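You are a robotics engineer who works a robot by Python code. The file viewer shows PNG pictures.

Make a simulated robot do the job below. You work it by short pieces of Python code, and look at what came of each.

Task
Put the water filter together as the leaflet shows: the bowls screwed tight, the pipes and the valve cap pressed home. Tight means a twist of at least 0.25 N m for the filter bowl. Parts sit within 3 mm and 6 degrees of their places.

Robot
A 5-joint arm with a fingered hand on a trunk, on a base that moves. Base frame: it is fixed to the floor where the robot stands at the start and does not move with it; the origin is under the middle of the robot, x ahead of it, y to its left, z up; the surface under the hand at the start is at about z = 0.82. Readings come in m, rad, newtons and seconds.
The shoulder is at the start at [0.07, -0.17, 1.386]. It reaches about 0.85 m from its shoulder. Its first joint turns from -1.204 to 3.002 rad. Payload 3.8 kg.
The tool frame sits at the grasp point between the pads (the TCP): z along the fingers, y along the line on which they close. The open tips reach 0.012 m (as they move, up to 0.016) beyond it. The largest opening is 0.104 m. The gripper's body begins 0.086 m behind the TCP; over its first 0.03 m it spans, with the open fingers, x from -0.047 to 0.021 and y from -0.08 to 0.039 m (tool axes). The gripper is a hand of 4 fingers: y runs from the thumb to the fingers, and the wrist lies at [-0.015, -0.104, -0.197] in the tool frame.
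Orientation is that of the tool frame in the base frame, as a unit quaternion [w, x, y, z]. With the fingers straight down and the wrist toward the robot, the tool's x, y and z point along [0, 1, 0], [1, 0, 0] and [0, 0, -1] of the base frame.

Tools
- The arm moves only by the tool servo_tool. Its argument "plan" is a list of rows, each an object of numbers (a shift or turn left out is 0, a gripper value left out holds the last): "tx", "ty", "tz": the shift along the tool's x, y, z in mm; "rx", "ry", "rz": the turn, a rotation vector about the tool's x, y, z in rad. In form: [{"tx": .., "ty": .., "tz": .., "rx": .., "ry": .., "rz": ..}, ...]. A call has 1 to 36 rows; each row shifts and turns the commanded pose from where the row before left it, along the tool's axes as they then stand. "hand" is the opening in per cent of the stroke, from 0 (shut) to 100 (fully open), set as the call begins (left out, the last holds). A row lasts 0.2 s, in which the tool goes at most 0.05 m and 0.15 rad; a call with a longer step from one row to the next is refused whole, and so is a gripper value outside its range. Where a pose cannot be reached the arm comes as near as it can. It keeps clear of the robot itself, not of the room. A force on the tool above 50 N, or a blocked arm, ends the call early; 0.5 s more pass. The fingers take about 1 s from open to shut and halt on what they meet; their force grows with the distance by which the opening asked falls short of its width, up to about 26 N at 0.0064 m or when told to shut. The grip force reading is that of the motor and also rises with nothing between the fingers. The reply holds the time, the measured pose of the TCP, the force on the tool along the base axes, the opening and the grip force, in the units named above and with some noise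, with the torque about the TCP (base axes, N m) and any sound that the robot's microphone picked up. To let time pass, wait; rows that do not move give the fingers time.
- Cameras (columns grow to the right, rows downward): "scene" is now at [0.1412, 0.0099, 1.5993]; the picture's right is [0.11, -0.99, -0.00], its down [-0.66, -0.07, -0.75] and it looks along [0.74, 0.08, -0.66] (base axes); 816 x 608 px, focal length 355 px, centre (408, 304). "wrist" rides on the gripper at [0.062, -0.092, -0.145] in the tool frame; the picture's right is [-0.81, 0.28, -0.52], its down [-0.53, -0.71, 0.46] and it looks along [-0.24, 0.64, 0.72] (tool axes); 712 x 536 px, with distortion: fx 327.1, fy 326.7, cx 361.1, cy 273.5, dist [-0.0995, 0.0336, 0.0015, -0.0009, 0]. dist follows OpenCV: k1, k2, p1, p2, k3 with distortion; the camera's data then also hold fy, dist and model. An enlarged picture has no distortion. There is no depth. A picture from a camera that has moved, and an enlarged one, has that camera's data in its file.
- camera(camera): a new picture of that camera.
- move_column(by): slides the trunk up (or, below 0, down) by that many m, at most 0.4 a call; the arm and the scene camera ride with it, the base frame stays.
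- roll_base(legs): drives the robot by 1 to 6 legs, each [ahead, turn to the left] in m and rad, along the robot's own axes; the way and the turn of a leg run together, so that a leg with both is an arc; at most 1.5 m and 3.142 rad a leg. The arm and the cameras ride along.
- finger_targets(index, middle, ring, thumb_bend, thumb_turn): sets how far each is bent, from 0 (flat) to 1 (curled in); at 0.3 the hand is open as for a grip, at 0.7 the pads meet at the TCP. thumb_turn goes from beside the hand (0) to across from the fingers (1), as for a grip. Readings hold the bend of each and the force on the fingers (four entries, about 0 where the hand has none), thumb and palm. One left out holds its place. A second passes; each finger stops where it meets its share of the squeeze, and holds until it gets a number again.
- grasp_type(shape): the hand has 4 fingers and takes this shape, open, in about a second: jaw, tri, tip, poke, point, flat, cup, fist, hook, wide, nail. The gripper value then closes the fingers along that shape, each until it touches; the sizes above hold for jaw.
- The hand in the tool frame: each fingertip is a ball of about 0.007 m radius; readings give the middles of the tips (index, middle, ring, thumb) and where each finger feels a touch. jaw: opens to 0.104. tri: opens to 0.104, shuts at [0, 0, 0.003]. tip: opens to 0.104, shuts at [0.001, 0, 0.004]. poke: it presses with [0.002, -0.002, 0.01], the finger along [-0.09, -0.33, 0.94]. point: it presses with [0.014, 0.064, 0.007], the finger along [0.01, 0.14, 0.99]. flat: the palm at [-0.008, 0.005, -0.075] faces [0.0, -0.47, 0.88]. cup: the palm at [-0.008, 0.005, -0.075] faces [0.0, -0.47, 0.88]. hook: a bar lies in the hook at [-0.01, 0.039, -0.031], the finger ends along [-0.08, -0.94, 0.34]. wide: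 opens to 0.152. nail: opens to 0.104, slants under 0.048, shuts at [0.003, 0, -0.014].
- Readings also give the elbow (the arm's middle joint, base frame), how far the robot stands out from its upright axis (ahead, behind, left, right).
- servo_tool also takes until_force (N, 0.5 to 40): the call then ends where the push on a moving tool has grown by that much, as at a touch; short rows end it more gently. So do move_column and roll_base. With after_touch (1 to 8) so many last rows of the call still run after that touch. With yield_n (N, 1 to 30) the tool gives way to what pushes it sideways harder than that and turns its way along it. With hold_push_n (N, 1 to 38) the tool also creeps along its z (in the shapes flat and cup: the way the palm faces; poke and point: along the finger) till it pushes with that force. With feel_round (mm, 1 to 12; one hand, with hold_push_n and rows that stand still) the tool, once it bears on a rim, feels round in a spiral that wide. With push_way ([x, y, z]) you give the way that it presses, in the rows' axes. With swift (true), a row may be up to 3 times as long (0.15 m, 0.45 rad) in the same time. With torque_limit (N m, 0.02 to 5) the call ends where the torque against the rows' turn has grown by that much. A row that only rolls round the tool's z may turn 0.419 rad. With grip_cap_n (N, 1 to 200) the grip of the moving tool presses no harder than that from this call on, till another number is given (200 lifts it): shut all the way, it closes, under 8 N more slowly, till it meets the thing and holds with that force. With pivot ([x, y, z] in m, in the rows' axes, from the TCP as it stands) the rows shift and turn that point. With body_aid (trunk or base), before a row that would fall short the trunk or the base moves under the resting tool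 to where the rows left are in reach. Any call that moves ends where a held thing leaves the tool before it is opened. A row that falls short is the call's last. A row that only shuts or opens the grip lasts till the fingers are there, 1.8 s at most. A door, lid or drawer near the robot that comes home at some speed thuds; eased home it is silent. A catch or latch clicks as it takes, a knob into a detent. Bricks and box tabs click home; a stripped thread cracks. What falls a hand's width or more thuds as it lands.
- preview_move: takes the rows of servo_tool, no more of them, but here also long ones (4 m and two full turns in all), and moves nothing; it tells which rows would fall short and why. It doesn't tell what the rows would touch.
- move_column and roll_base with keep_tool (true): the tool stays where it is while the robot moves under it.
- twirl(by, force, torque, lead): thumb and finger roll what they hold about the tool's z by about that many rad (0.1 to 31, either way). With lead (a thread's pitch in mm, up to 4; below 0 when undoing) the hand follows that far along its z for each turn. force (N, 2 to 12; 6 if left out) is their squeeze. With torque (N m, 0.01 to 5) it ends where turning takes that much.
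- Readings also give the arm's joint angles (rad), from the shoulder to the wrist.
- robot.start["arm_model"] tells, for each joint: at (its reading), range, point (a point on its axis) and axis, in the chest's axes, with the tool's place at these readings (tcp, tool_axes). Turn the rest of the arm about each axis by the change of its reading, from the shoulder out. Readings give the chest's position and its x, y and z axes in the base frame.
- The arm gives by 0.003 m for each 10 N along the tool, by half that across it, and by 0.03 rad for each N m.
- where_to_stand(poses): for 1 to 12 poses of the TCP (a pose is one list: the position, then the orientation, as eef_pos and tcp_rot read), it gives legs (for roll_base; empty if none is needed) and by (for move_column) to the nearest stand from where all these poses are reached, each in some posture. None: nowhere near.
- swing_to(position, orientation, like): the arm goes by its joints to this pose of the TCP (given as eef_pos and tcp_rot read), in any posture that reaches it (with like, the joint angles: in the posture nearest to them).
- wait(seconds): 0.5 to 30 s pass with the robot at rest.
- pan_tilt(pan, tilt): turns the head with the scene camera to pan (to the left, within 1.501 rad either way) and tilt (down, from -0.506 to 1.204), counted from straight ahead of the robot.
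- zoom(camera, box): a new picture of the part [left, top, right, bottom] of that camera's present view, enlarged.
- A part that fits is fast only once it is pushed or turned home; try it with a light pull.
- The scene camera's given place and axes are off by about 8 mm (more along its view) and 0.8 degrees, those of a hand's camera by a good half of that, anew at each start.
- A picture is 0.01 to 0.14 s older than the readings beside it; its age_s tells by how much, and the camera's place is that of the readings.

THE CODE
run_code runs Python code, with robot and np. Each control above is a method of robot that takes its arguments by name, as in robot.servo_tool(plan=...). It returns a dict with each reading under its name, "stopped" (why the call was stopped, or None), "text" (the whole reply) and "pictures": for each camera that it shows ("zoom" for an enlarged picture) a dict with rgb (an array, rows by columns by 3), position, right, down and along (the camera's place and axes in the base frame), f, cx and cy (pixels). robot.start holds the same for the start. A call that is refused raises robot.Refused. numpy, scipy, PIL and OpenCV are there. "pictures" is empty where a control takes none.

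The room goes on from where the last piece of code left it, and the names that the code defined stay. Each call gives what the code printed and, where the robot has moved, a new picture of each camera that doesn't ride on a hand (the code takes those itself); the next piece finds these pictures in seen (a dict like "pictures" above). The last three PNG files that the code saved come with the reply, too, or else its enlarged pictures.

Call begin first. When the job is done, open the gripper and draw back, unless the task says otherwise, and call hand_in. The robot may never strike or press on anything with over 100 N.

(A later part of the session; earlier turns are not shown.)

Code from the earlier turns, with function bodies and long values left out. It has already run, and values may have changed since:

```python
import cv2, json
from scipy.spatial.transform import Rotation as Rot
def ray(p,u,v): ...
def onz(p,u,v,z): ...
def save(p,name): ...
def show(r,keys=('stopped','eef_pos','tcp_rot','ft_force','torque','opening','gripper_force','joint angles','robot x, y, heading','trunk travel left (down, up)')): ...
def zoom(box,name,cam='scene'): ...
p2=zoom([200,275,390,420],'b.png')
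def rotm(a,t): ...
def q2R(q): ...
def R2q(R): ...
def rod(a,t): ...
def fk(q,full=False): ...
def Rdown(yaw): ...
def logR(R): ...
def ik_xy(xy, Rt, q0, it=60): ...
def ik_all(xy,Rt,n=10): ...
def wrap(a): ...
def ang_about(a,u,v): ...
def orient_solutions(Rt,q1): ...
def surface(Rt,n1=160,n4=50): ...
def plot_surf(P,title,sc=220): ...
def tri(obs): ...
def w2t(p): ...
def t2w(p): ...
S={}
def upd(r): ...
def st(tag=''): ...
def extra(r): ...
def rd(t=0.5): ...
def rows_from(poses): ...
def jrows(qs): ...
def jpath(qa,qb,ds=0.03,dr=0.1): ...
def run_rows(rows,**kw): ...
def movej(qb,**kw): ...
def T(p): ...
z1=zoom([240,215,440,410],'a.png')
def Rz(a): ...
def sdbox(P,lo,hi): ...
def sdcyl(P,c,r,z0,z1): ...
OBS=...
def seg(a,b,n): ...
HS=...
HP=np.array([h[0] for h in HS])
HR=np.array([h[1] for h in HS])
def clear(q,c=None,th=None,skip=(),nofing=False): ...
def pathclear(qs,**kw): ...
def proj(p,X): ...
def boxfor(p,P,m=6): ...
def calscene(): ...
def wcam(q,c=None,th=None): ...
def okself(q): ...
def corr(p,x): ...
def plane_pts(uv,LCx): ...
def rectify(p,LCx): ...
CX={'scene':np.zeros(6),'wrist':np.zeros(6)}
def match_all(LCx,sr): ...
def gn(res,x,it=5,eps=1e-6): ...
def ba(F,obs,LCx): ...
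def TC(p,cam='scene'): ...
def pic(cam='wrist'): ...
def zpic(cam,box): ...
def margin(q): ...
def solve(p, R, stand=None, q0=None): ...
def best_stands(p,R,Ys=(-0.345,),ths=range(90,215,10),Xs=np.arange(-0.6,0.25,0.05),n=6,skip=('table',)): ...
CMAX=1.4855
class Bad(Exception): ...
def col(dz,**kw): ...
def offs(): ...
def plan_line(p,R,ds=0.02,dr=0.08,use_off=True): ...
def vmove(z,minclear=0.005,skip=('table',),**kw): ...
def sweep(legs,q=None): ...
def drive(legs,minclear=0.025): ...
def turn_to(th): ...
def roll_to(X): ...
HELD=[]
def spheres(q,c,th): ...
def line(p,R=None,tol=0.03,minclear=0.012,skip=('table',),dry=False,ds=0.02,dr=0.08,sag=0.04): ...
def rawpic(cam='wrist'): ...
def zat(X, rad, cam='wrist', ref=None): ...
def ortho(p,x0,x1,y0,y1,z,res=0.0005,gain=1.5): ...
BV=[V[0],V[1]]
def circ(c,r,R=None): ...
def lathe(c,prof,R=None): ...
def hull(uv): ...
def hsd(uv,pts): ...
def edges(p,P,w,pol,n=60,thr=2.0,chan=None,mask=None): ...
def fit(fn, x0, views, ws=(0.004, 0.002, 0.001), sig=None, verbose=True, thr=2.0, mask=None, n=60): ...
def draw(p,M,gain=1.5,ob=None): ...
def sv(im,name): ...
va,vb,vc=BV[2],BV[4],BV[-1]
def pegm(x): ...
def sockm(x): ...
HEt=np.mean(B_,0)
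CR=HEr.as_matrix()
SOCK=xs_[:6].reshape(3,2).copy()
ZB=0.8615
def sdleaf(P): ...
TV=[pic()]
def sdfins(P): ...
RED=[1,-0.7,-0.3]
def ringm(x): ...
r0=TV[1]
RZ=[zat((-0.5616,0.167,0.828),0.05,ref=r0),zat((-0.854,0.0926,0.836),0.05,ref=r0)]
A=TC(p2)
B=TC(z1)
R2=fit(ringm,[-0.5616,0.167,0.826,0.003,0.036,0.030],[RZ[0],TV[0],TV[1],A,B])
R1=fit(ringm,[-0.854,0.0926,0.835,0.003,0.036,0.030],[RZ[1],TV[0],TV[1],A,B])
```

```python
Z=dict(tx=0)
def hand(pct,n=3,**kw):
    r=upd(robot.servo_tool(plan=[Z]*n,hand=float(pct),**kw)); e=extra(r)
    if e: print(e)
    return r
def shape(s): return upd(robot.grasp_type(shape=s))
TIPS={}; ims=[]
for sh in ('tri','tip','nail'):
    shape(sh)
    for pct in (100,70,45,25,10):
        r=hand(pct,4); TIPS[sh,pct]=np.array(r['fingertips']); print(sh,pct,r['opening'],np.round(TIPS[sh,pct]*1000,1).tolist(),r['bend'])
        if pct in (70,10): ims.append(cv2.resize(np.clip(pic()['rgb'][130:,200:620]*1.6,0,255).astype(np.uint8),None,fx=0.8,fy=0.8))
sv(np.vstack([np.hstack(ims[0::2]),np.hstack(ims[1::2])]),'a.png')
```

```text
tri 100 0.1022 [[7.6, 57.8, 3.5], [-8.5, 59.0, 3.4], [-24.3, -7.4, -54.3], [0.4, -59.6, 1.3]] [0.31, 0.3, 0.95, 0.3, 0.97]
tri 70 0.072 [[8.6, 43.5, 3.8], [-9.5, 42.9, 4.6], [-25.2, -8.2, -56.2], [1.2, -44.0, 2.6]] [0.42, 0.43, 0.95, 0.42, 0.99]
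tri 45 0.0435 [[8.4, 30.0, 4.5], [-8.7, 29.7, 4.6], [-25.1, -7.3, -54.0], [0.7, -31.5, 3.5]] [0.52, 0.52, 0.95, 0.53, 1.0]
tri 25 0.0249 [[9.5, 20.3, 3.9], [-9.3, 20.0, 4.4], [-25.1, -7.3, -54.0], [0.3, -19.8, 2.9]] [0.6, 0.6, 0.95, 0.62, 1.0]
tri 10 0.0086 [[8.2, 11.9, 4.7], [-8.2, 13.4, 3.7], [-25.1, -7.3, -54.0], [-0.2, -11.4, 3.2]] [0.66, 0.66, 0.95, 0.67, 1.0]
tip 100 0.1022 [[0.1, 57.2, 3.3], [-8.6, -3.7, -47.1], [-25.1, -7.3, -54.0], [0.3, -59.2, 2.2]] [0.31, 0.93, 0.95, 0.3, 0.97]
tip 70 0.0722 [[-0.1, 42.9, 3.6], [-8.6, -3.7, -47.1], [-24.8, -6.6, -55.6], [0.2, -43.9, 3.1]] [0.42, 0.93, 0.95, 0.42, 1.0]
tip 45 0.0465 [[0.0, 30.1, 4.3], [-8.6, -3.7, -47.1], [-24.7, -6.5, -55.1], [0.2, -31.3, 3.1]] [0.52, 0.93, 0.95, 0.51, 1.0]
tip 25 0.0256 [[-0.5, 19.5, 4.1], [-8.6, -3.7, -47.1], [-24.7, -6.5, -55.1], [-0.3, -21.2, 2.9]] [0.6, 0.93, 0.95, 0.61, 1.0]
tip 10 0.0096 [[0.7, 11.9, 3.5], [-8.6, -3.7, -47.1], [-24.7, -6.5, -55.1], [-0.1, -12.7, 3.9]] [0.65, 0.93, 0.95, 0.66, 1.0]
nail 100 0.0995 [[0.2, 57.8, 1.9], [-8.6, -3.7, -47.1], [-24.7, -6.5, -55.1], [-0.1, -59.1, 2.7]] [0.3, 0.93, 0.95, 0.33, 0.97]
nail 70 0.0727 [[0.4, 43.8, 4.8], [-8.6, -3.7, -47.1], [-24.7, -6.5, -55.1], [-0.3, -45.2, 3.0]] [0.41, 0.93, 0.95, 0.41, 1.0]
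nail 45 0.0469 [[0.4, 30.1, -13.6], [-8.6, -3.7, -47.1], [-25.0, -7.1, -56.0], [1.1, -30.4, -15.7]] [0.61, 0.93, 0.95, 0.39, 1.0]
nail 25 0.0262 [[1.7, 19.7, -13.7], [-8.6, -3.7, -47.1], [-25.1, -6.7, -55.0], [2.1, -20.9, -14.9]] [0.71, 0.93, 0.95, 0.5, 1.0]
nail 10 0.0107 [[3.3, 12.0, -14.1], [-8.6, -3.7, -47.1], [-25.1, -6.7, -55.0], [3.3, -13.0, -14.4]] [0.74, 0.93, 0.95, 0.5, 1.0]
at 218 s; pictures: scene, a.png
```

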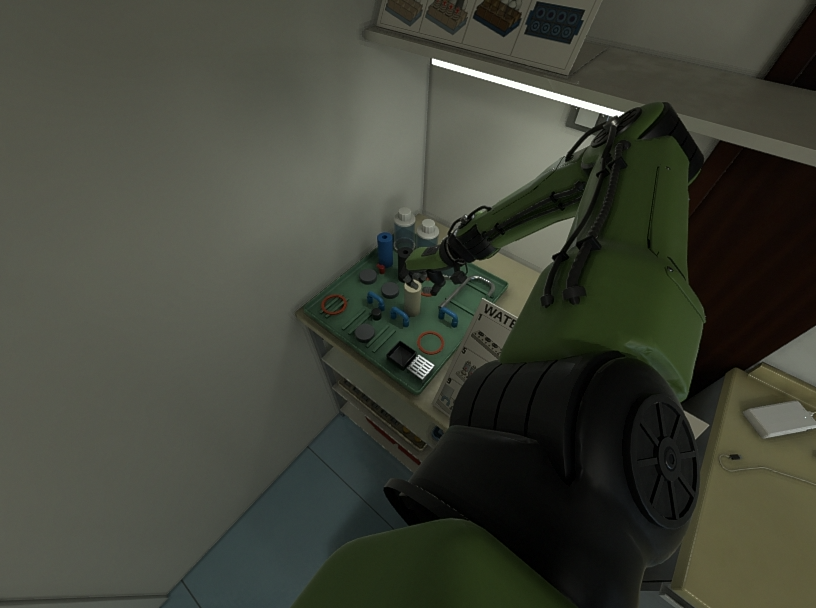

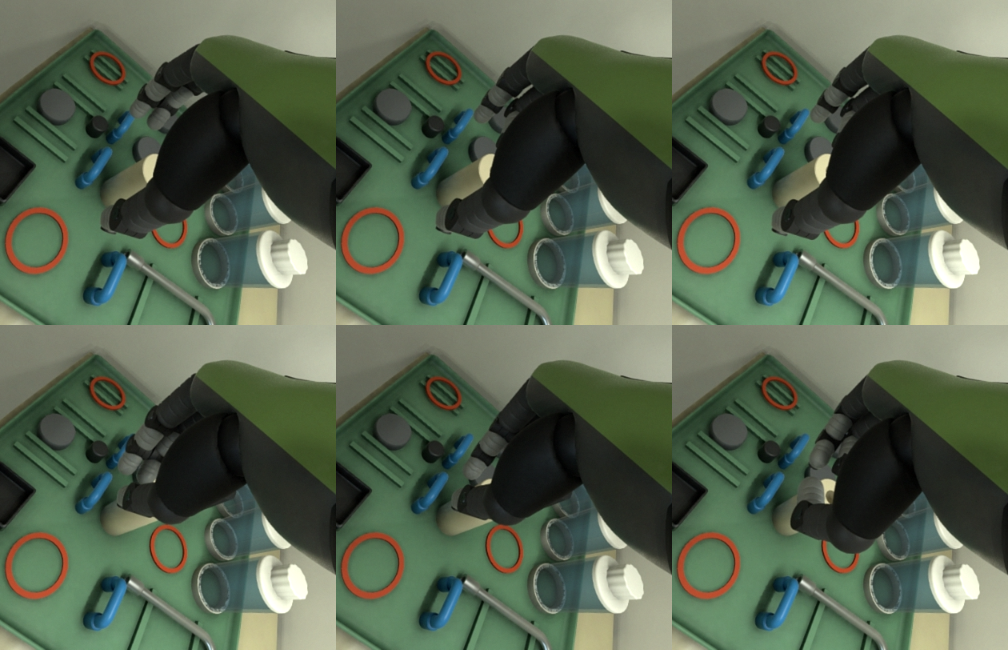

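```python
def handmodel():
    global HP,HR
    r=S['r']; tp=np.array(r['fingertips']); H=[]
    for t,x in zip(tp[:3],(0.008,-0.012,-0.032)):
        H+=[(p,rr) for p,rr in zip(seg(t,[x,0.03+0.25*max(t[1],0),-0.06],4),(0.008,0.010,0.011,0.012))]
    H+=[(p,rr) for p,rr in zip(seg(tp[3],[0,-0.035+0.35*tp[3][1],-0.06],4),(0.009,0.011,0.014,0.017))]
    HP=np.array([h[0] for h in H]+[h[0] for h in HS[16:]]);HR=np.array([h[1] for h in H]+[h[1] for h in HS[16:]])
_upd=upd
def upd(r):
    _upd(r); handmodel(); return r
print('rim',onz(RZ[1],500,175,0.84),onz(RZ[1],600,262,0.84))
shape('tri'); hand(82,4)
roll_to(-0.41); print(line((-0.8544,0.0923,0.98),180)); print(vmove(0.875)['stopped']); st()
r0=pic(); save(r0,'a.png'); zz=zat((-0.8544,0.0923,0.845),0.06,ref=r0)
x=fit(ringm,[-0.8544,0.0923,0.835,0.003,0.036,0.0292],[zz],sig=[.01,.01,.01,1e-5,1e-5,1e-5]); sv(draw(zz,ringm(x)),'b.png')
```

```text
rim [-0.9165  0.1027  0.84  ] [-0.9172  0.1384  0.84  ]
(0.0345, 'wall', 0)
None
 p [-849.4   91.3  875.8] yaw 179.7 tilt 0.1 F [-0.4, -0.1, 0.8] T [0.05, 0.05, 0.02] open 0.0855 gf 0.0 | chest [-0.409 -0.345  1.261] th 179.6 q [-0.92  1.92  1.83 -0.25  1.92] 
fit [-854.64   92.71  835.87    3.     36.     29.2 ] n 90 med 0.24 mm inl 0.87
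at 230 s; pictures: scene, a.png, b.png
```

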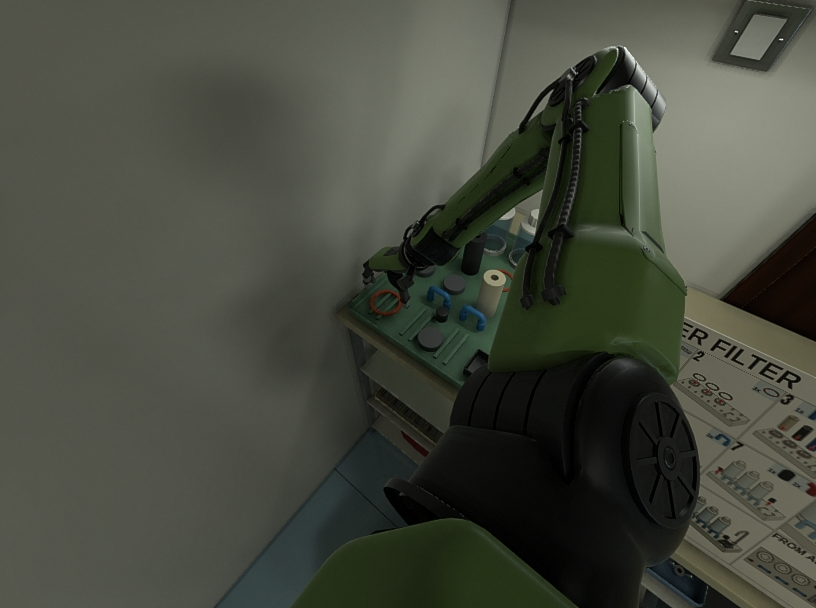

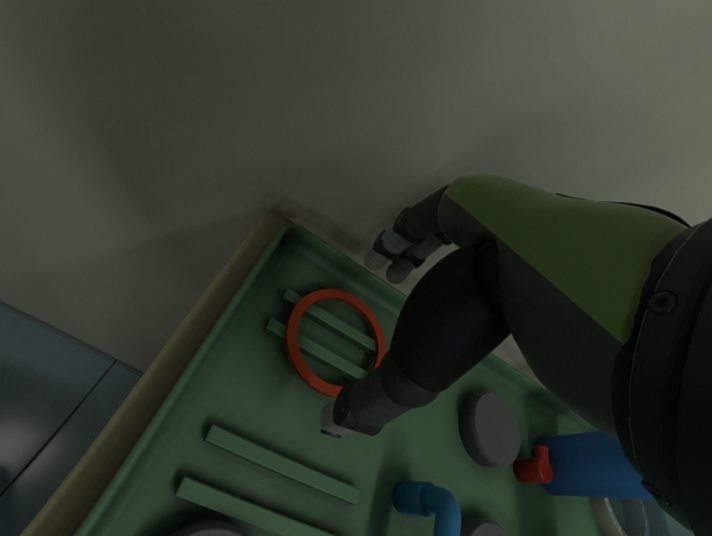

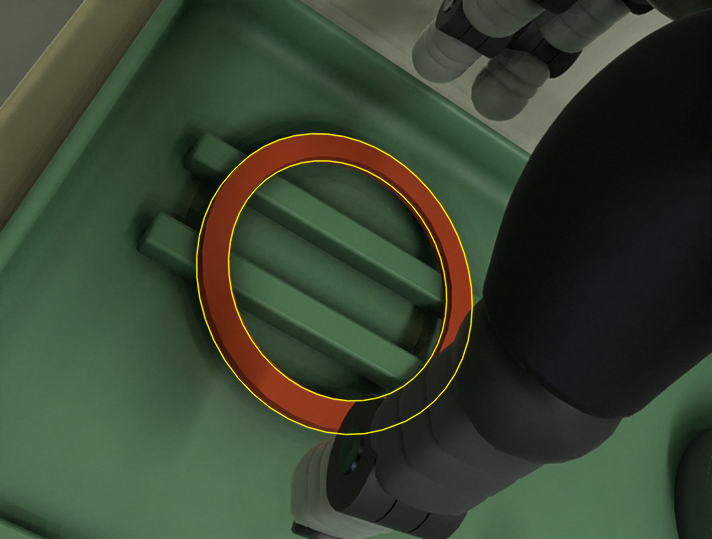

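```python
def fine(xy,R=None,z=None,tol=0.0008,n=3,**kw):
    R=S['R'] if R is None else (Rdown(np.radians(R)) if np.isscalar(R) else R)
    z=S['p'][2] if z is None else z
    for k in range(n):
        e=np.linalg.norm(S['p'][:2]-np.array(xy[:2])); a=Rot.from_matrix(R@S['R'].T).magnitude()
        if e<tol and a<0.008: break
        line((xy[0],xy[1],z),R,**kw)
def touch(dz,f=2.0):
    r=col(-abs(dz),until_force=f); return r
fine((-0.8546,0.0925),180); st()
vmove(0.846); st()
touch(0.015,2.0); st(); print(S['r']['text'])
```

```text
p [-856.7   94.1  875.4] yaw -179.9 tilt 0.0 F [0.0, -0.2, -0.3] T [0.0, -0.02, -0.03] open 0.0855 gf 0.0 | chest [-0.409 -0.344  1.257] th 179.6 q [-0.92  1.94  1.81 -0.23  1.93] 
 p [-854.1   93.8  847.6] yaw -179.9 tilt 0.4 F [-2.0, -0.5, 1.0] T [0.01, -0.05, 0.04] open 0.0847 gf 0.0 | chest [-0.409 -0.345  1.228] th 179.5 q [-0.92  1.93  1.81 -0.24  1.92] 
 p [-853.5   93.2  848.9] yaw -179.8 tilt 0.4 F [-1.6, -1.8, 2.2] T [0.05, -0.09, -0.02] open 0.0862 gf 0.1 | chest [-0.409 -0.345  1.228] th 179.6 q [-0.92  1.93  1.82 -0.24  1.92] STOP:the force on the tool changed by as much as was asked; the commanded pose is now the measured one
time_s: 235.5
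eef_pos: [1.5762, 0.5828, 0.8489]
tcp_rot: [0.002, 0.443, 0.897, 0.003]
ft_force: [-1.6, -1.8, 2.2]
torque: [0.05, -0.09, -0.02]
opening: 0.0862
gripper_force: 0.1
shape: tri
bend: [0.37, 0.38, 0.95, 0.37, 0.98]
finger forces: [0.1, 3.2, 0.0, 0.0, 0.0, 0.1]
fingertips: [[0.0088, 0.0492, 0.0044], [-0.008, 0.0494, 0.0032], [-0.0246, -0.0076, -0.0564], [0.0002, -0.0507, 0.0035]]
touch: [-, [-0.0085, 0.0555, 0.0051], -, -]
joint angles: [-0.916, 1.927, 0.0, 1.815, 0.0, -0.239, 1.916]
elbow: [1.3943, 0.3809, 1.2771]
trunk travel left (down, up): [-0.68, 0.26]
robot x, y, heading: [0.9575, 0.6642, 0.642]
stands out: [0.522, 0.272, 0.309, 0.557]
chest position: [0.9574, 0.6628, 1.2282]
chest axes: [[0.8012, 0.5984, 0.0004], [-0.5984, 0.8012, 0.0002], [-0.0002, -0.0004, 1.0]]
head pan, tilt: [-0.902, 0.901]
stopped: the force on the tool changed by as much as was asked; the commanded pose is now the measured one
at 236 s; pictures: scene
```

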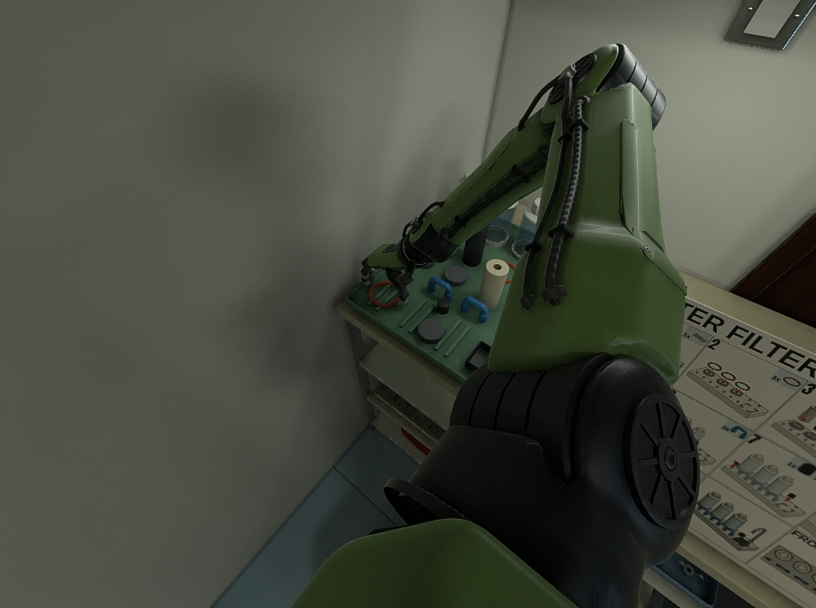

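```python
col(0.012); hand(76,4); st()
def nudge(dx,dy,dyaw=0.0,zcomp=True,**kw):
    # relative move by the arm; the trunk makes up the change of height
    q0=S['q']; p0,Ra=fk(q0); d=Rz(-S['th'])@np.array([dx,dy,0])
    s=ik_xy((p0+d)[:2],Rz(dyaw)@Ra,q0)
    if s is None: raise Bad('no IK')
    dz=s[1]-p0[2]
    if zcomp and dz<-0.0002: col(-dz)
    r=run_rows(jrows(jpath(q0,s[0]))+[Z],**kw)
    if zcomp and dz>0.0002: col(-dz)
    return dz
for d in [(0.002,0),(0.002,0),(0,0.002),(0,-0.002),(-0.002,0),(0.001,0),(0.001,0)]:
    a=S['p'].copy(); dz=nudge(*d); print(d,round(dz*1000,1),np.round((S['p']-a)*1000,1),np.round(S['p']*1000,1),S['r']['stopped'])
```

```text
p [-855.6   93.6  859.2] yaw -179.8 tilt 0.3 F [-0.02, -0.15, -0.32] T [0.0, -0.01, 0.03] open 0.0767 gf 0.1 | chest [-0.409 -0.344  1.24 ] th 179.6 q [-0.92  1.93  1.81 -0.24  1.92] 
(0.002, 0) -1.4 [ 2.9 -0.2 -0.1] [-852.8   93.4  859.1] None
(0.002, 0) -1.4 [ 1.9 -0.5  0. ] [-850.9   92.8  859.1] None
(0, 0.002) -0.3 [0.1 4.3 1. ] [-850.8   97.1  860.1] None
(0, -0.002) 0.3 [ 0.5 -2.4  1.4] [-850.3   94.8  861.5] None
(-0.002, 0) 1.4 [-2.8  0.1 -1.2] [-853.1   94.9  860.3] None
(0.001, 0) -0.7 [-0.2  0.   0.3] [-853.3   94.9  860.6] None
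(0.001, 0) -0.7 [ 1.  -0.1 -0.8] [-852.3   94.8  859.8] None
at 246 s; pictures: scene
```

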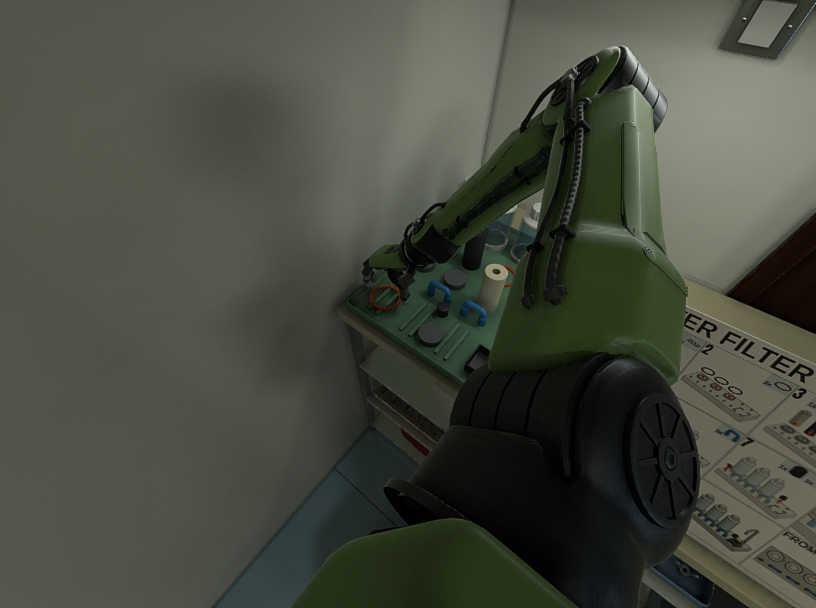

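```python
def wpose(p):
    q=dict(p); M=S['R']@CR; q['position']=S['p']+S['R']@HEt; q['right'],q['down'],q['along']=M.T
    return corr(q,CX['wrist'])
WK=dict(f=327.1,fy=326.7,cx=361.1,cy=273.5,dist=None,rgb=np.zeros((536,712,1)))
def pic(cam='wrist'):
    p=robot.camera(camera=cam)['pictures'][cam]; return wpose(p) if cam=='wrist' else TC(p,cam)
def zpic(cam,box):
    p=robot.zoom(camera=cam,box=[int(round(b)) for b in box])['pictures']['zoom']; return wpose(p) if cam=='wrist' else TC(p,cam)
def wz(X,rad): 
    ref=wpose(WK); ref['dist']=np.array([-0.0995,0.0336,0.0015,-0.0009,0]); return zat(X,rad,'wrist',ref)
def ringrel():
    zz=wz((-0.8544,0.0923,0.84),0.05)
    x=fit(ringm,[-0.8544,0.0923,0.8355,0.003,0.036,0.0292],[zz],sig=[.01,.01,.01,1e-5,1e-5,1e-5],verbose=False); return (S['p']-x[:3])*1000,x
a,x=ringrel(); print(a,x)
for d in [(0,-0.002),(0,-0.001),(0,0.001),(-0.001,0),(-0.001,0),(0.001,0)]:
    p0=S['p'].copy(); dz=nudge(*d); b,x=ringrel(); print(d,'cam',np.round(b-a,1),'read',np.round((S['p']-p0)*1000,1),np.round(b,1)); a=b
for d in (0.002,-0.002,-0.001):
    p0=S['p'].copy(); col(d); b,x=ringrel(); print(d,'cam',np.round(b-a,1),'read',np.round((S['p']-p0)*1000,1),np.round(b,1)); a=b
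save(pic(),'a.png')
```

```text
[ 1.5973  3.1609 25.257 ] [-0.8539  0.0916  0.8345  0.003   0.036   0.0292]
(0, -0.002) cam [ 0.9 -2.8  0.6] read [ 1.8 -1.6  0. ] [ 2.5  0.3 25.9]
(0, -0.001) cam [-0.5 -1.3  1.1] read [-1.2 -2.4  1.9] [ 2.  -0.9 27. ]
(0, 0.001) cam [ 0.7  1.  -0.7] read [ 1.1  1.1 -1.6] [ 2.7  0.1 26.3]
(-0.001, 0) cam [-1.3  0.9  0.1] read [-1.4  0.7  0.7] [ 1.3  0.9 26.3]
(-0.001, 0) cam [-1.6 -0.7 -1.3] read [-3.1  0.5 -1.7] [-0.2  0.2 25. ]
(0.001, 0) cam [0.8 0.8 0.5] read [ 2.2 -0.3  1. ] [ 0.6  0.9 25.5]
0.002 cam [ 0.6 -0.5  2.2] read [0.  0.  3.2] [ 1.2  0.4 27.7]
-0.002 cam [-0.5  0.6 -1.7] read [ 1.   0.9 -3.6] [ 0.8  1.  26. ]
-0.001 cam [ 0.3  0.4 -1.8] read [-2.3 -0.7 -1.6] [ 1.1  1.4 24.2]
at 253 s; pictures: scene, a.png
```

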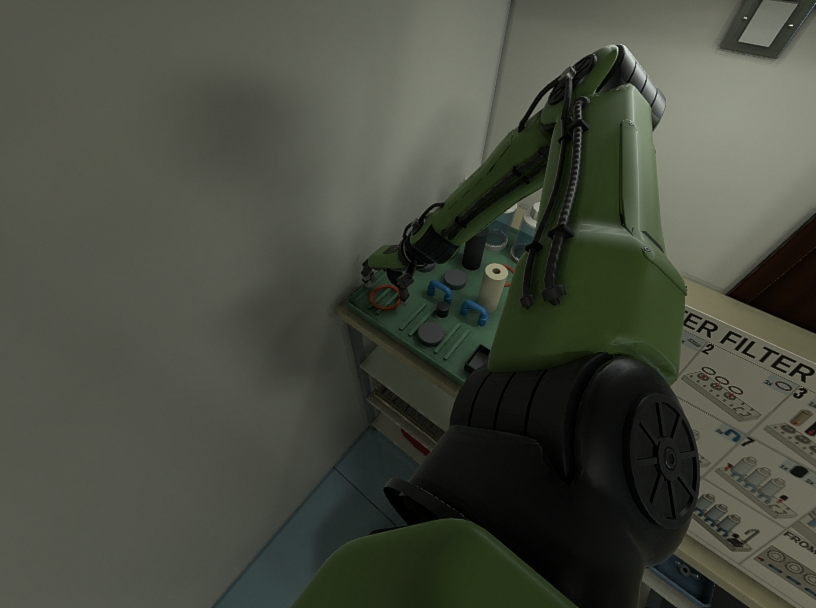

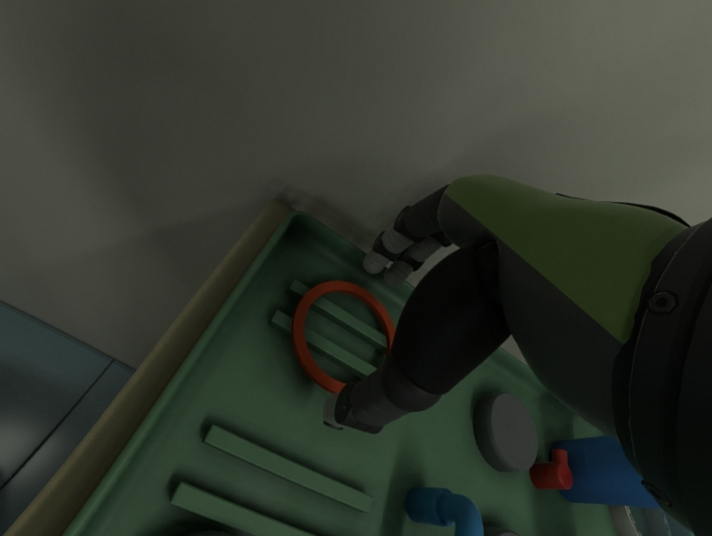

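```python
nudge(-0.0005,-0.001); vmove(0.847); st()
touch(0.015,2.5); st(); print(S['r'].get('touch'),S['r']['finger forces']); a,x=ringrel(); print(a)
```

```text
p [-853.1   90.3  847. ] yaw -179.9 tilt 0.3 F [0.4, -0.5, 0.9] T [-0.03, -0.03, 0.04] open 0.0767 gf 0.1 | chest [-0.409 -0.345  1.227] th 179.6 q [-0.92  1.93  1.82 -0.24  1.92] 
 p [-852.8   91.4  842.7] yaw -179.8 tilt 0.4 F [-0.3, -0.8, 1.7] T [0.05, -0.07, -0.04] open 0.0766 gf 0.0 | chest [-0.41  -0.345  1.225] th 179.6 q [-0.92  1.92  1.82 -0.25  1.92] STOP:the force on the tool changed by as much as was asked; the commanded pose is now the measured one
[None, [-0.0084, 0.0575, -0.002], None, None] [0.1, 1.5, 0.0, 0.0, 0.1, 0.0]
[0.5558 0.2551 9.0492]
at 256 s; pictures: scene, 372_zoom.png
```

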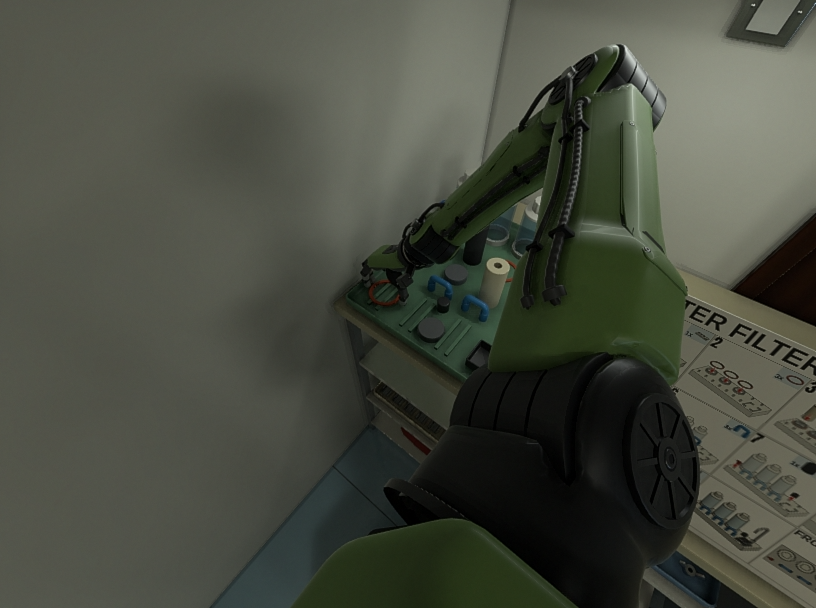

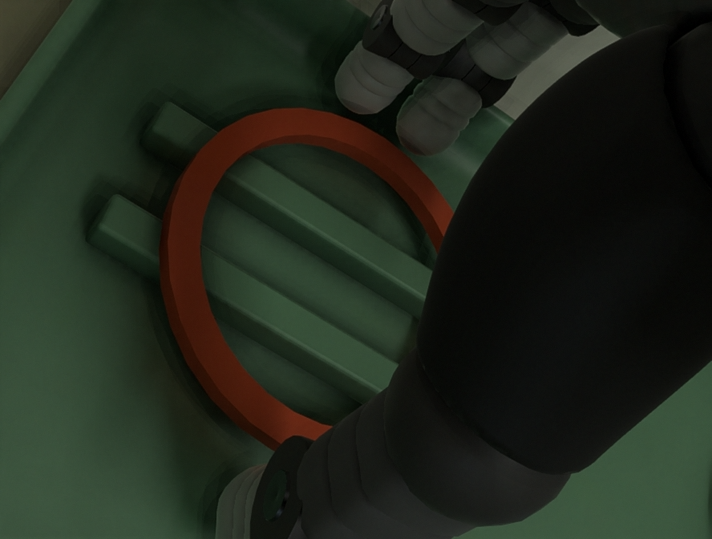

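```python
col(0.002); nudge(0.003,0); touch(0.0065,2.5); st(); print(S['r'].get('touch'),S['r']['finger forces']); a,x=ringrel(); print(a)
```

```text
p [-848.7   92.9  840.3] yaw -179.8 tilt 0.5 F [-0.1, 0.0, 0.3] T [0.02, -0.01, -0.01] open 0.0764 gf 0.0 | chest [-0.409 -0.344  1.225] th 179.6 q [-0.92  1.91  1.82 -0.25  1.9 ] STOP:the force on the tool changed by as much as was asked; the commanded pose is now the measured one
None [0.0, 0.0, 0.0, 0.1, 0.0, 0.0]
[3.619  0.8701 6.0014]
at 259 s; pictures: scene, 378_zoom.png
```

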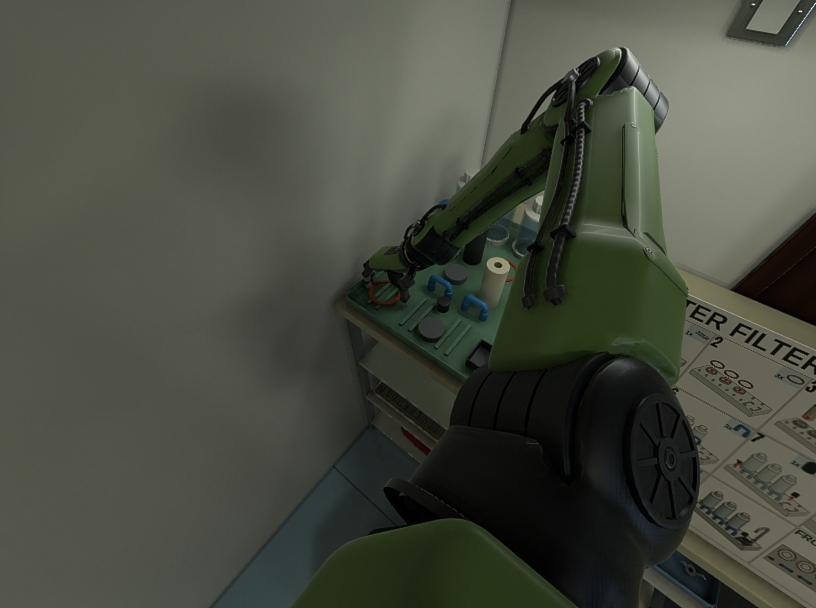

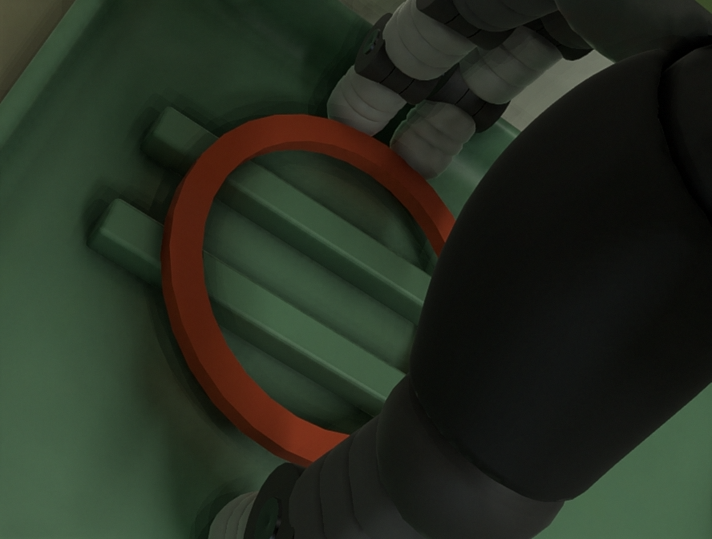

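```python
def fing(): r=S['r']; print('  touch',r.get('touch'),'ff',r['finger forces'],'tips',np.round(np.array(r['fingertips'])*1000,1).tolist())
col(-0.001); st(); hand(0,8,grip_cap_n=6); st(); fing()
col(0.03); st(); fing()
zz=wz(S['p'],0.06); save(zz,'a.png')
```

```text
p [-848.6   93.   840.1] yaw -179.8 tilt 0.3 F [0.1, -0.5, 0.8] T [0.06, -0.02, 0.01] open 0.0763 gf 0.1 | chest [-0.409 -0.344  1.225] th 179.6 q [-0.92  1.92  1.82 -0.25  1.9 ] 
 p [-848.6   93.   839.9] yaw -179.8 tilt 0.3 F [-0.16, 0.0, 0.0] T [-0.03, 0.02, 0.01] open 0.0643 gf 6.1 | chest [-0.409 -0.344  1.225] th 179.6 q [-0.92  1.92  1.82 -0.25  1.91] 
  touch [[0.0064, 0.0348, 0.004], [-0.0078, 0.0359, 0.0043], None, [-0.0005, -0.0348, 0.0027]] ff [3.2, 2.8, 0.1, 0.1, 5.9, 0.1] tips [[8.0, 41.0, 4.0], [-8.8, 41.1, 3.4], [-24.6, -4.9, -65.0], [0.0, -40.0, 2.7]]
 p [-850.9   92.1  869. ] yaw -179.8 tilt 0.3 F [-0.2, -0.5, -0.8] T [-0.01, 0.03, -0.05] open 0.0643 gf 5.7 | chest [-0.411 -0.344  1.254] th 179.6 q [-0.92  1.92  1.82 -0.25  1.91] 
  touch [[0.0069, 0.0345, 0.0035], [-0.008, 0.0354, 0.004], None, [-0.0012, -0.0353, 0.0027]] ff [3.3, 2.8, 0.1, 0.0, 5.9, 0.0] tips [[8.0, 41.0, 4.0], [-8.8, 41.1, 3.4], [-24.6, -4.9, -65.0], [0.0, -40.0, 2.7]]
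at 263 s; pictures: scene, a.png
```

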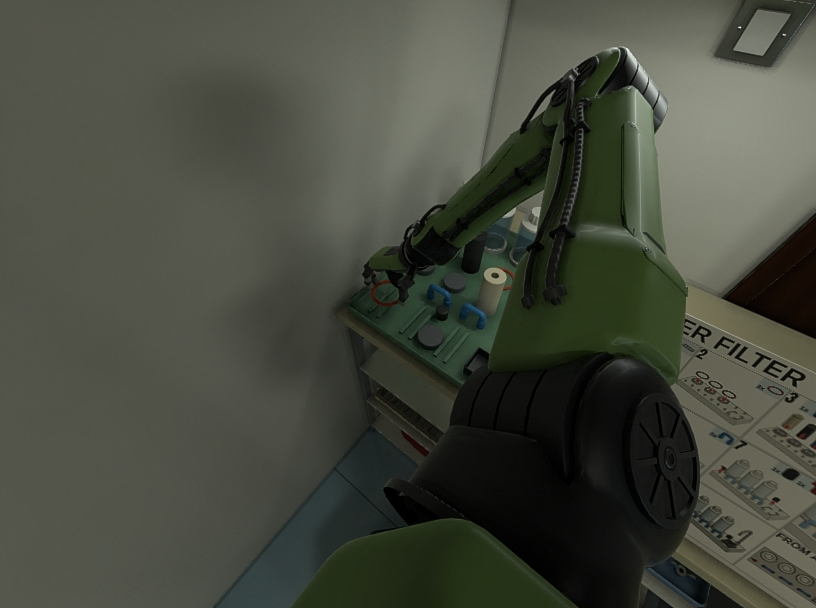

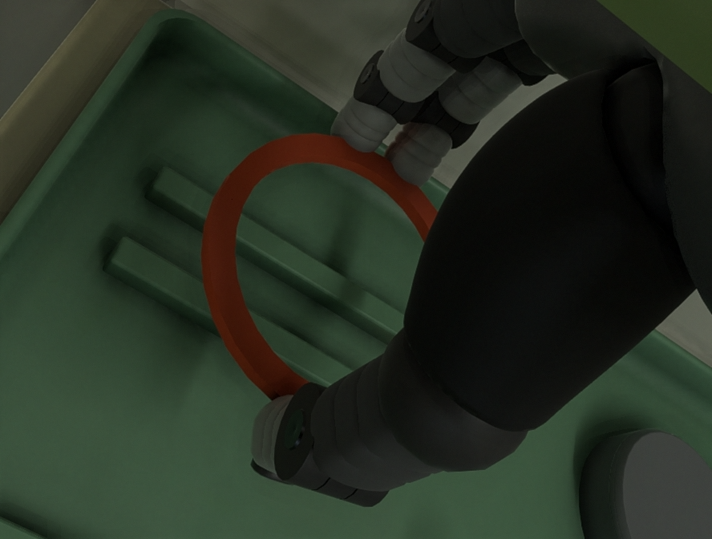

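```python
def tiltR(a,b): return Rot.from_rotvec([a,b,0]).as_matrix()
def ringm2(x):
    R=tiltR(x[3],x[4]); t=0.003
    return [(lathe(x[:3],[(0.036,0),(0.036,t)],R),-1,RED),(circ(x[:3]+R@[0,0,t/2],0.0292,R),1,RED)]
def intool(X): return S['R'].T@(np.array(X)-S['p'])
def fromtool(x): return S['p']+S['R']@np.array(x)
x=fit(ringm2,np.r_[fromtool([0,0,0.005]),0,0],[zz],sig=[.01,.01,.01,.1,.1]); HR1=intool(x[:3]); print(HR1*1000)
HELD[:]=[(np.array([0.03*np.cos(a),0.03*np.sin(a),0.004]),0.007) for a in np.arange(8)*np.pi/4]
def to_base(X,z=1.06,Y=0.31,yaw=180,xr=0.30):
    vmove(max(S['p'][2],min(z,S['p'][2]+CMAX-S['c'][2])))
    line((S['c'][0]-0.40,Y,z),yaw); roll_to(X+xr)
to_base(SOCK[2,0]); st()
print(line((SOCK[2,0],SOCK[2,1],0.97),180)); vmove(0.90); st(); fing()
zz=wz(S['p']-[0,0,0.02],0.06); save(zz,'a.png')
```

```text
fit [-851.     92.61  862.48  -13.76  -32.12] n 69 med 0.18 mm inl 0.81
[-0.5276  0.1108  6.5257]
 p [-276.5  301.6 1060.7] yaw -179.0 tilt 0.2 F [-0.2, 0.4, 0.2] T [0.01, 0.01, -0.02] open 0.062 gf 5.8 | chest [ 0.13  -0.346  1.414] th -179.8 q [-0.92  1.74  1.06  0.52  1.74] 
(0.0605, 'cab', 37)
 p [-169.2  358.6  898.8] yaw 179.9 tilt 0.2 F [-0.4, 0.1, -0.6] T [0.02, -0.02, 0.02] open 0.0633 gf 5.9 | chest [ 0.133 -0.347  1.28 ] th -179.8 q [-0.92  1.55  0.84  0.73  1.56] 
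  touch [[0.0069, 0.0339, 0.0033], [-0.0076, 0.0347, 0.0041], None, [-0.0004, -0.0349, 0.0034]] ff [2.9, 3.2, 0.0, 0.0, 6.0, 0.0] tips [[7.9, 38.5, 3.2], [-9.8, 40.1, 4.1], [-25.3, -4.0, -66.5], [-0.6, -39.0, 3.9]]
at 282 s; pictures: scene, a.png
```

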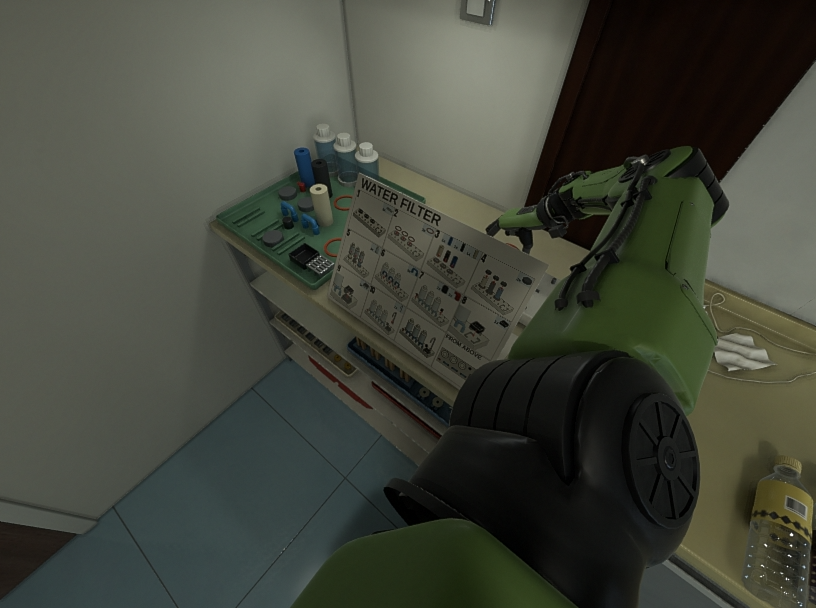

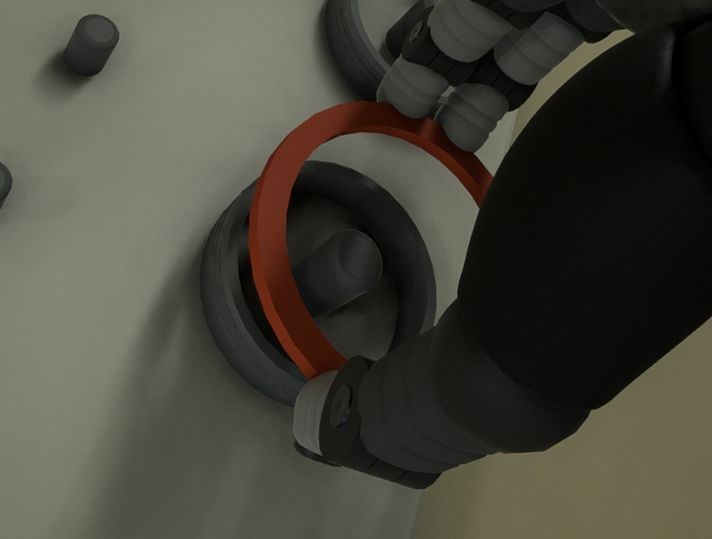

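```python
def sock1(x):
    c=[x[0],x[1],x[2]]
    return [(lathe(c,[(0.0291,0),(0.0291,0.012)]),1),(lathe(c,[(0.0074,0),(0.0074,0.0212),(0.0054,0.0232)]),1)]
xr_=fit(ringm2,np.r_[fromtool(HR1),0,0],[zz],sig=[.01,.01,.01,.3,.3],ws=(0.006,0.004,0.002,0.001)); print(intool(xr_[:3])*1000)
xs1=fit(sock1,[*SOCK[2],ZB],[zz],sig=[.01,.01,.002])
sv(draw(zz,ringm2(xr_)+sock1(xs1),2.0),'a.png')
```

```text
fit [-167.9   361.75  892.71  -53.    -37.31] n 63 med 0.17 mm inl 0.76
[-3.1912 -1.3418  6.0792]
fit [-167.81  356.77  860.74] n 63 med 0.21 mm inl 0.92
at 282 s; pictures: a.png
```

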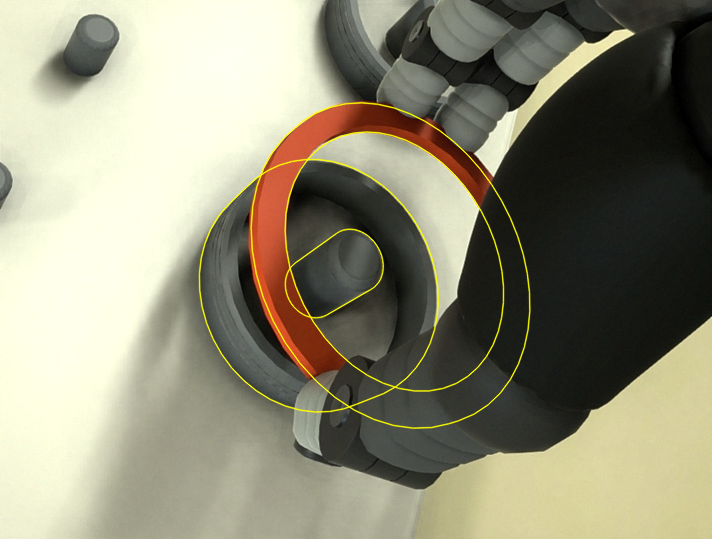

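```python
def ring_vs_sock(i,name='a.png'):
    global HR1
    zz=wz(S['p']-[0,0,0.012],0.055)
    a=fit(ringm2,np.r_[fromtool(HR1),0,0],[zz],sig=[.01,.01,.003,.2,.2],ws=(0.005,0.003,0.002,0.001)); HR1=intool(a[:3])
    b=fit(sock1,[*SOCK[i],ZB],[zz],sig=[.01,.01,.001],ws=(0.005,0.003,0.002,0.001))
    sv(draw(zz,ringm2(a)+sock1(b),2.0),name); print('held',HR1*1000,'sock-ring',(b[:3]-a[:3])*1000)
    return b[:3]-a[:3]
HR1=intool(xr_[:3])
nudge(*(xs1[:2]-xr_[:2])); col(-0.013); st()
d=ring_vs_sock(2)
```

```text
p [-169.6  354.2  886.2] yaw 179.8 tilt 0.3 F [-0.2, -0.2, -0.6] T [-0.02, -0.02, -0.02] open 0.0633 gf 6.0 | chest [ 0.132 -0.345  1.272] th -179.8 q [-0.92  1.54  0.87  0.7   1.55] 
fit [-168.28  357.37  880.12  -51.28  -36.99] n 65 med 0.12 mm inl 0.77
fit [-169.19  357.12  861.38] n 68 med 0.09 mm inl 0.97
held [-3.2136 -1.2885  6.0635] sock-ring [ -0.9097  -0.2518 -18.7449]
at 284 s; pictures: scene, a.png
```

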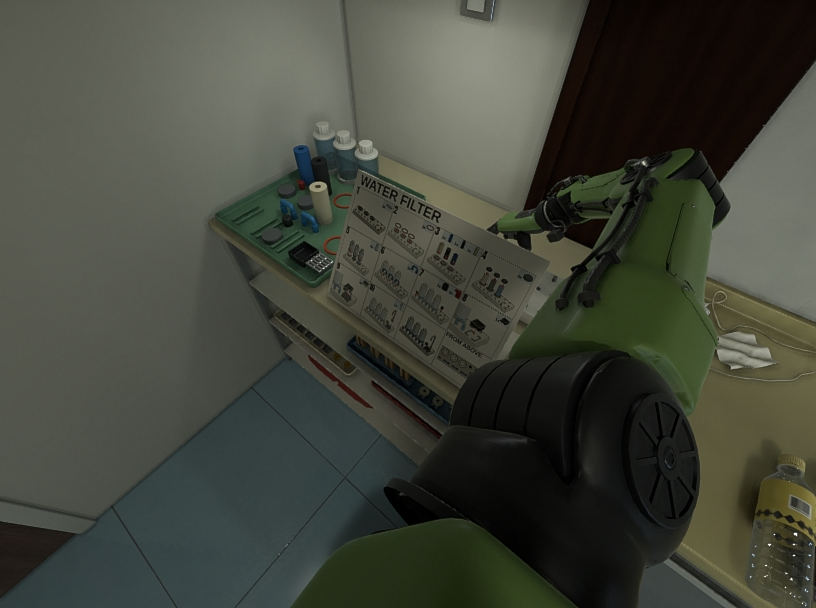

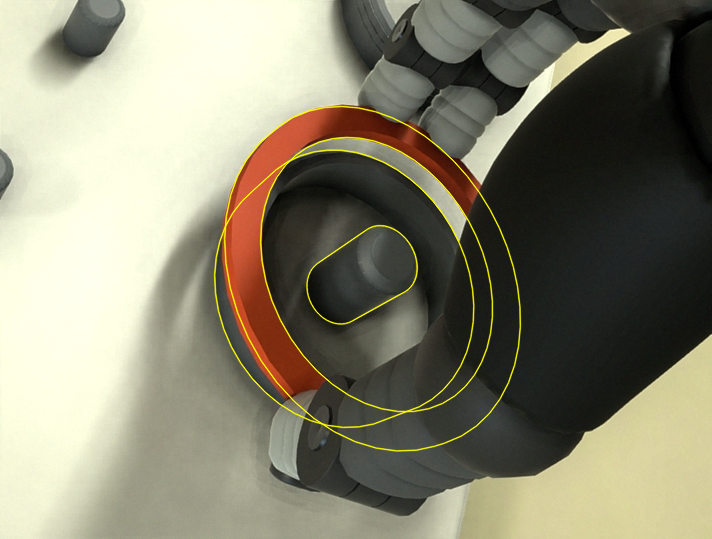

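```python
nudge(-0.0007,-0.0002); touch(0.0125,2.5); st(); fing()
d=ring_vs_sock(2)
```

```text
p [-170.5  353.5  874.9] yaw 179.8 tilt 0.1 F [-0.4, -0.7, -0.3] T [0.01, 0.0, 0.01] open 0.0646 gf 5.7 | chest [ 0.132 -0.345  1.262] th -179.8 q [-0.92  1.54  0.87  0.7   1.55] 
  touch [[0.0082, 0.0339, 0.004], [-0.0083, 0.0358, 0.0048], None, [-0.0001, -0.0345, 0.0039]] ff [2.4, 3.1, 0.0, 0.0, 5.7, 0.0] tips [[9.2, 39.6, 4.6], [-10.1, 41.0, 4.3], [-25.3, -4.0, -66.5], [-0.6, -39.0, 3.9]]
fit [-170.73  356.9   869.02   20.33   17.3 ] n 59 med 0.20 mm inl 0.75
fit [-168.91  355.78  861.42] n 59 med 0.26 mm inl 0.90
held [-3.3566  0.1813  5.8814] sock-ring [ 1.8131 -1.1164 -7.5989]
at 287 s; pictures: scene, a.png
```

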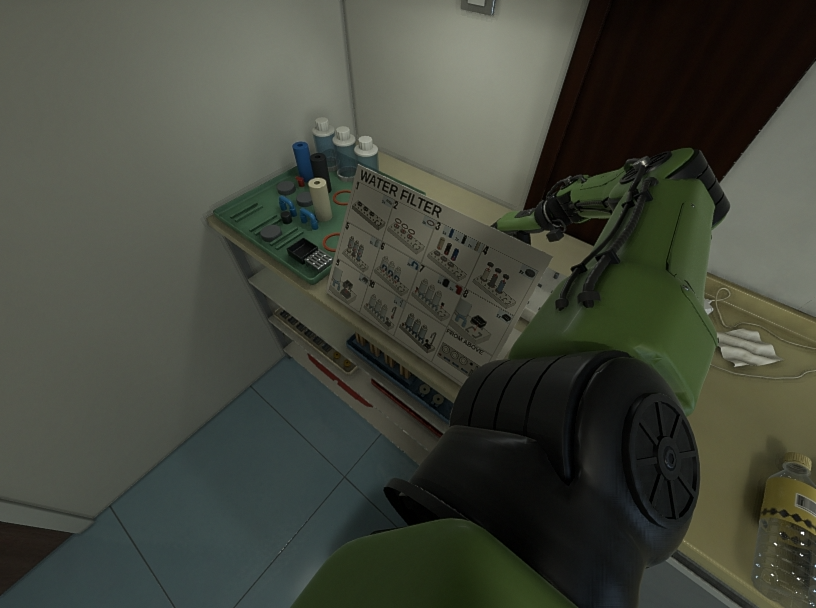

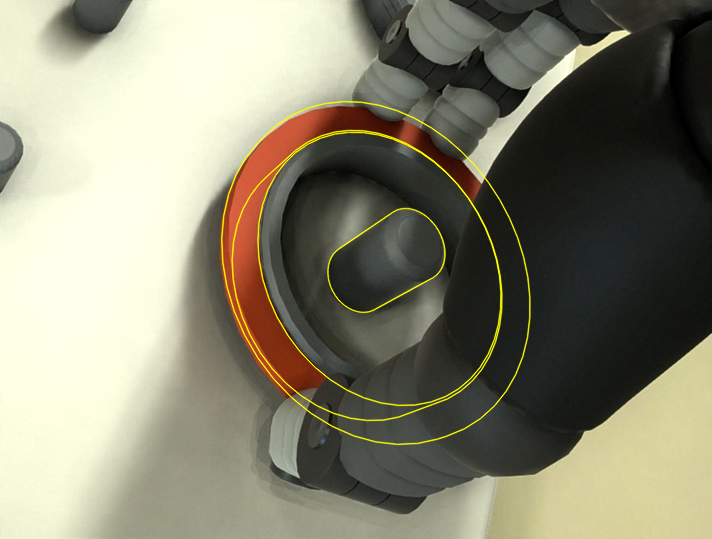

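```python
touch(0.006,2.5); st(); fing(); col(0.001)
hand(76,5); HELD[:]=[]; col(0.05); st()
zz=wz([*SOCK[2],ZB],0.055)
b=fit(sock1,[*SOCK[2],ZB],[zz],sig=[.01,.01,.001]); a=fit(ringm2,np.r_[b[:3],0,0],[zz],sig=[.01,.01,.003,.2,.2])
sv(draw(zz,[],2.0),'a.png')
```

```text
p [-169.9  355.1  872.1] yaw 179.9 tilt 0.3 F [0.5, 0.0, 0.6] T [-0.02, -0.04, -0.01] open 0.0633 gf 5.5 | chest [ 0.131 -0.346  1.257] th -179.8 q [-0.92  1.55  0.86  0.71  1.55] STOP:the force on the tool changed by as much as was asked; the commanded pose is now the measured one
  touch [[0.0082, 0.0339, 0.0038], [-0.0095, 0.0356, 0.0051], None, [0.0004, -0.0354, 0.0035]] ff [3.1, 3.9, 0.1, 0.0, 6.3, 0.1] tips [[8.1, 37.5, 3.6], [-9.2, 39.5, 3.7], [-25.3, -4.0, -66.5], [-0.6, -39.0, 3.9]]
 p [-170.   354.4  921.1] yaw 179.8 tilt 0.3 F [0.4, 0.1, 0.1] T [0.05, 0.02, 0.01] open 0.0783 gf 0.0 | chest [ 0.133 -0.344  1.309] th -179.8 q [-0.92  1.54  0.86  0.71  1.55] 
fit [-169.04  356.83  861.44] n 71 med 0.13 mm inl 0.79
fit [-169.62  356.9   861.21    0.4   -18.65] n 68 med 0.17 mm inl 0.96
at 292 s; pictures: scene, a.png
```

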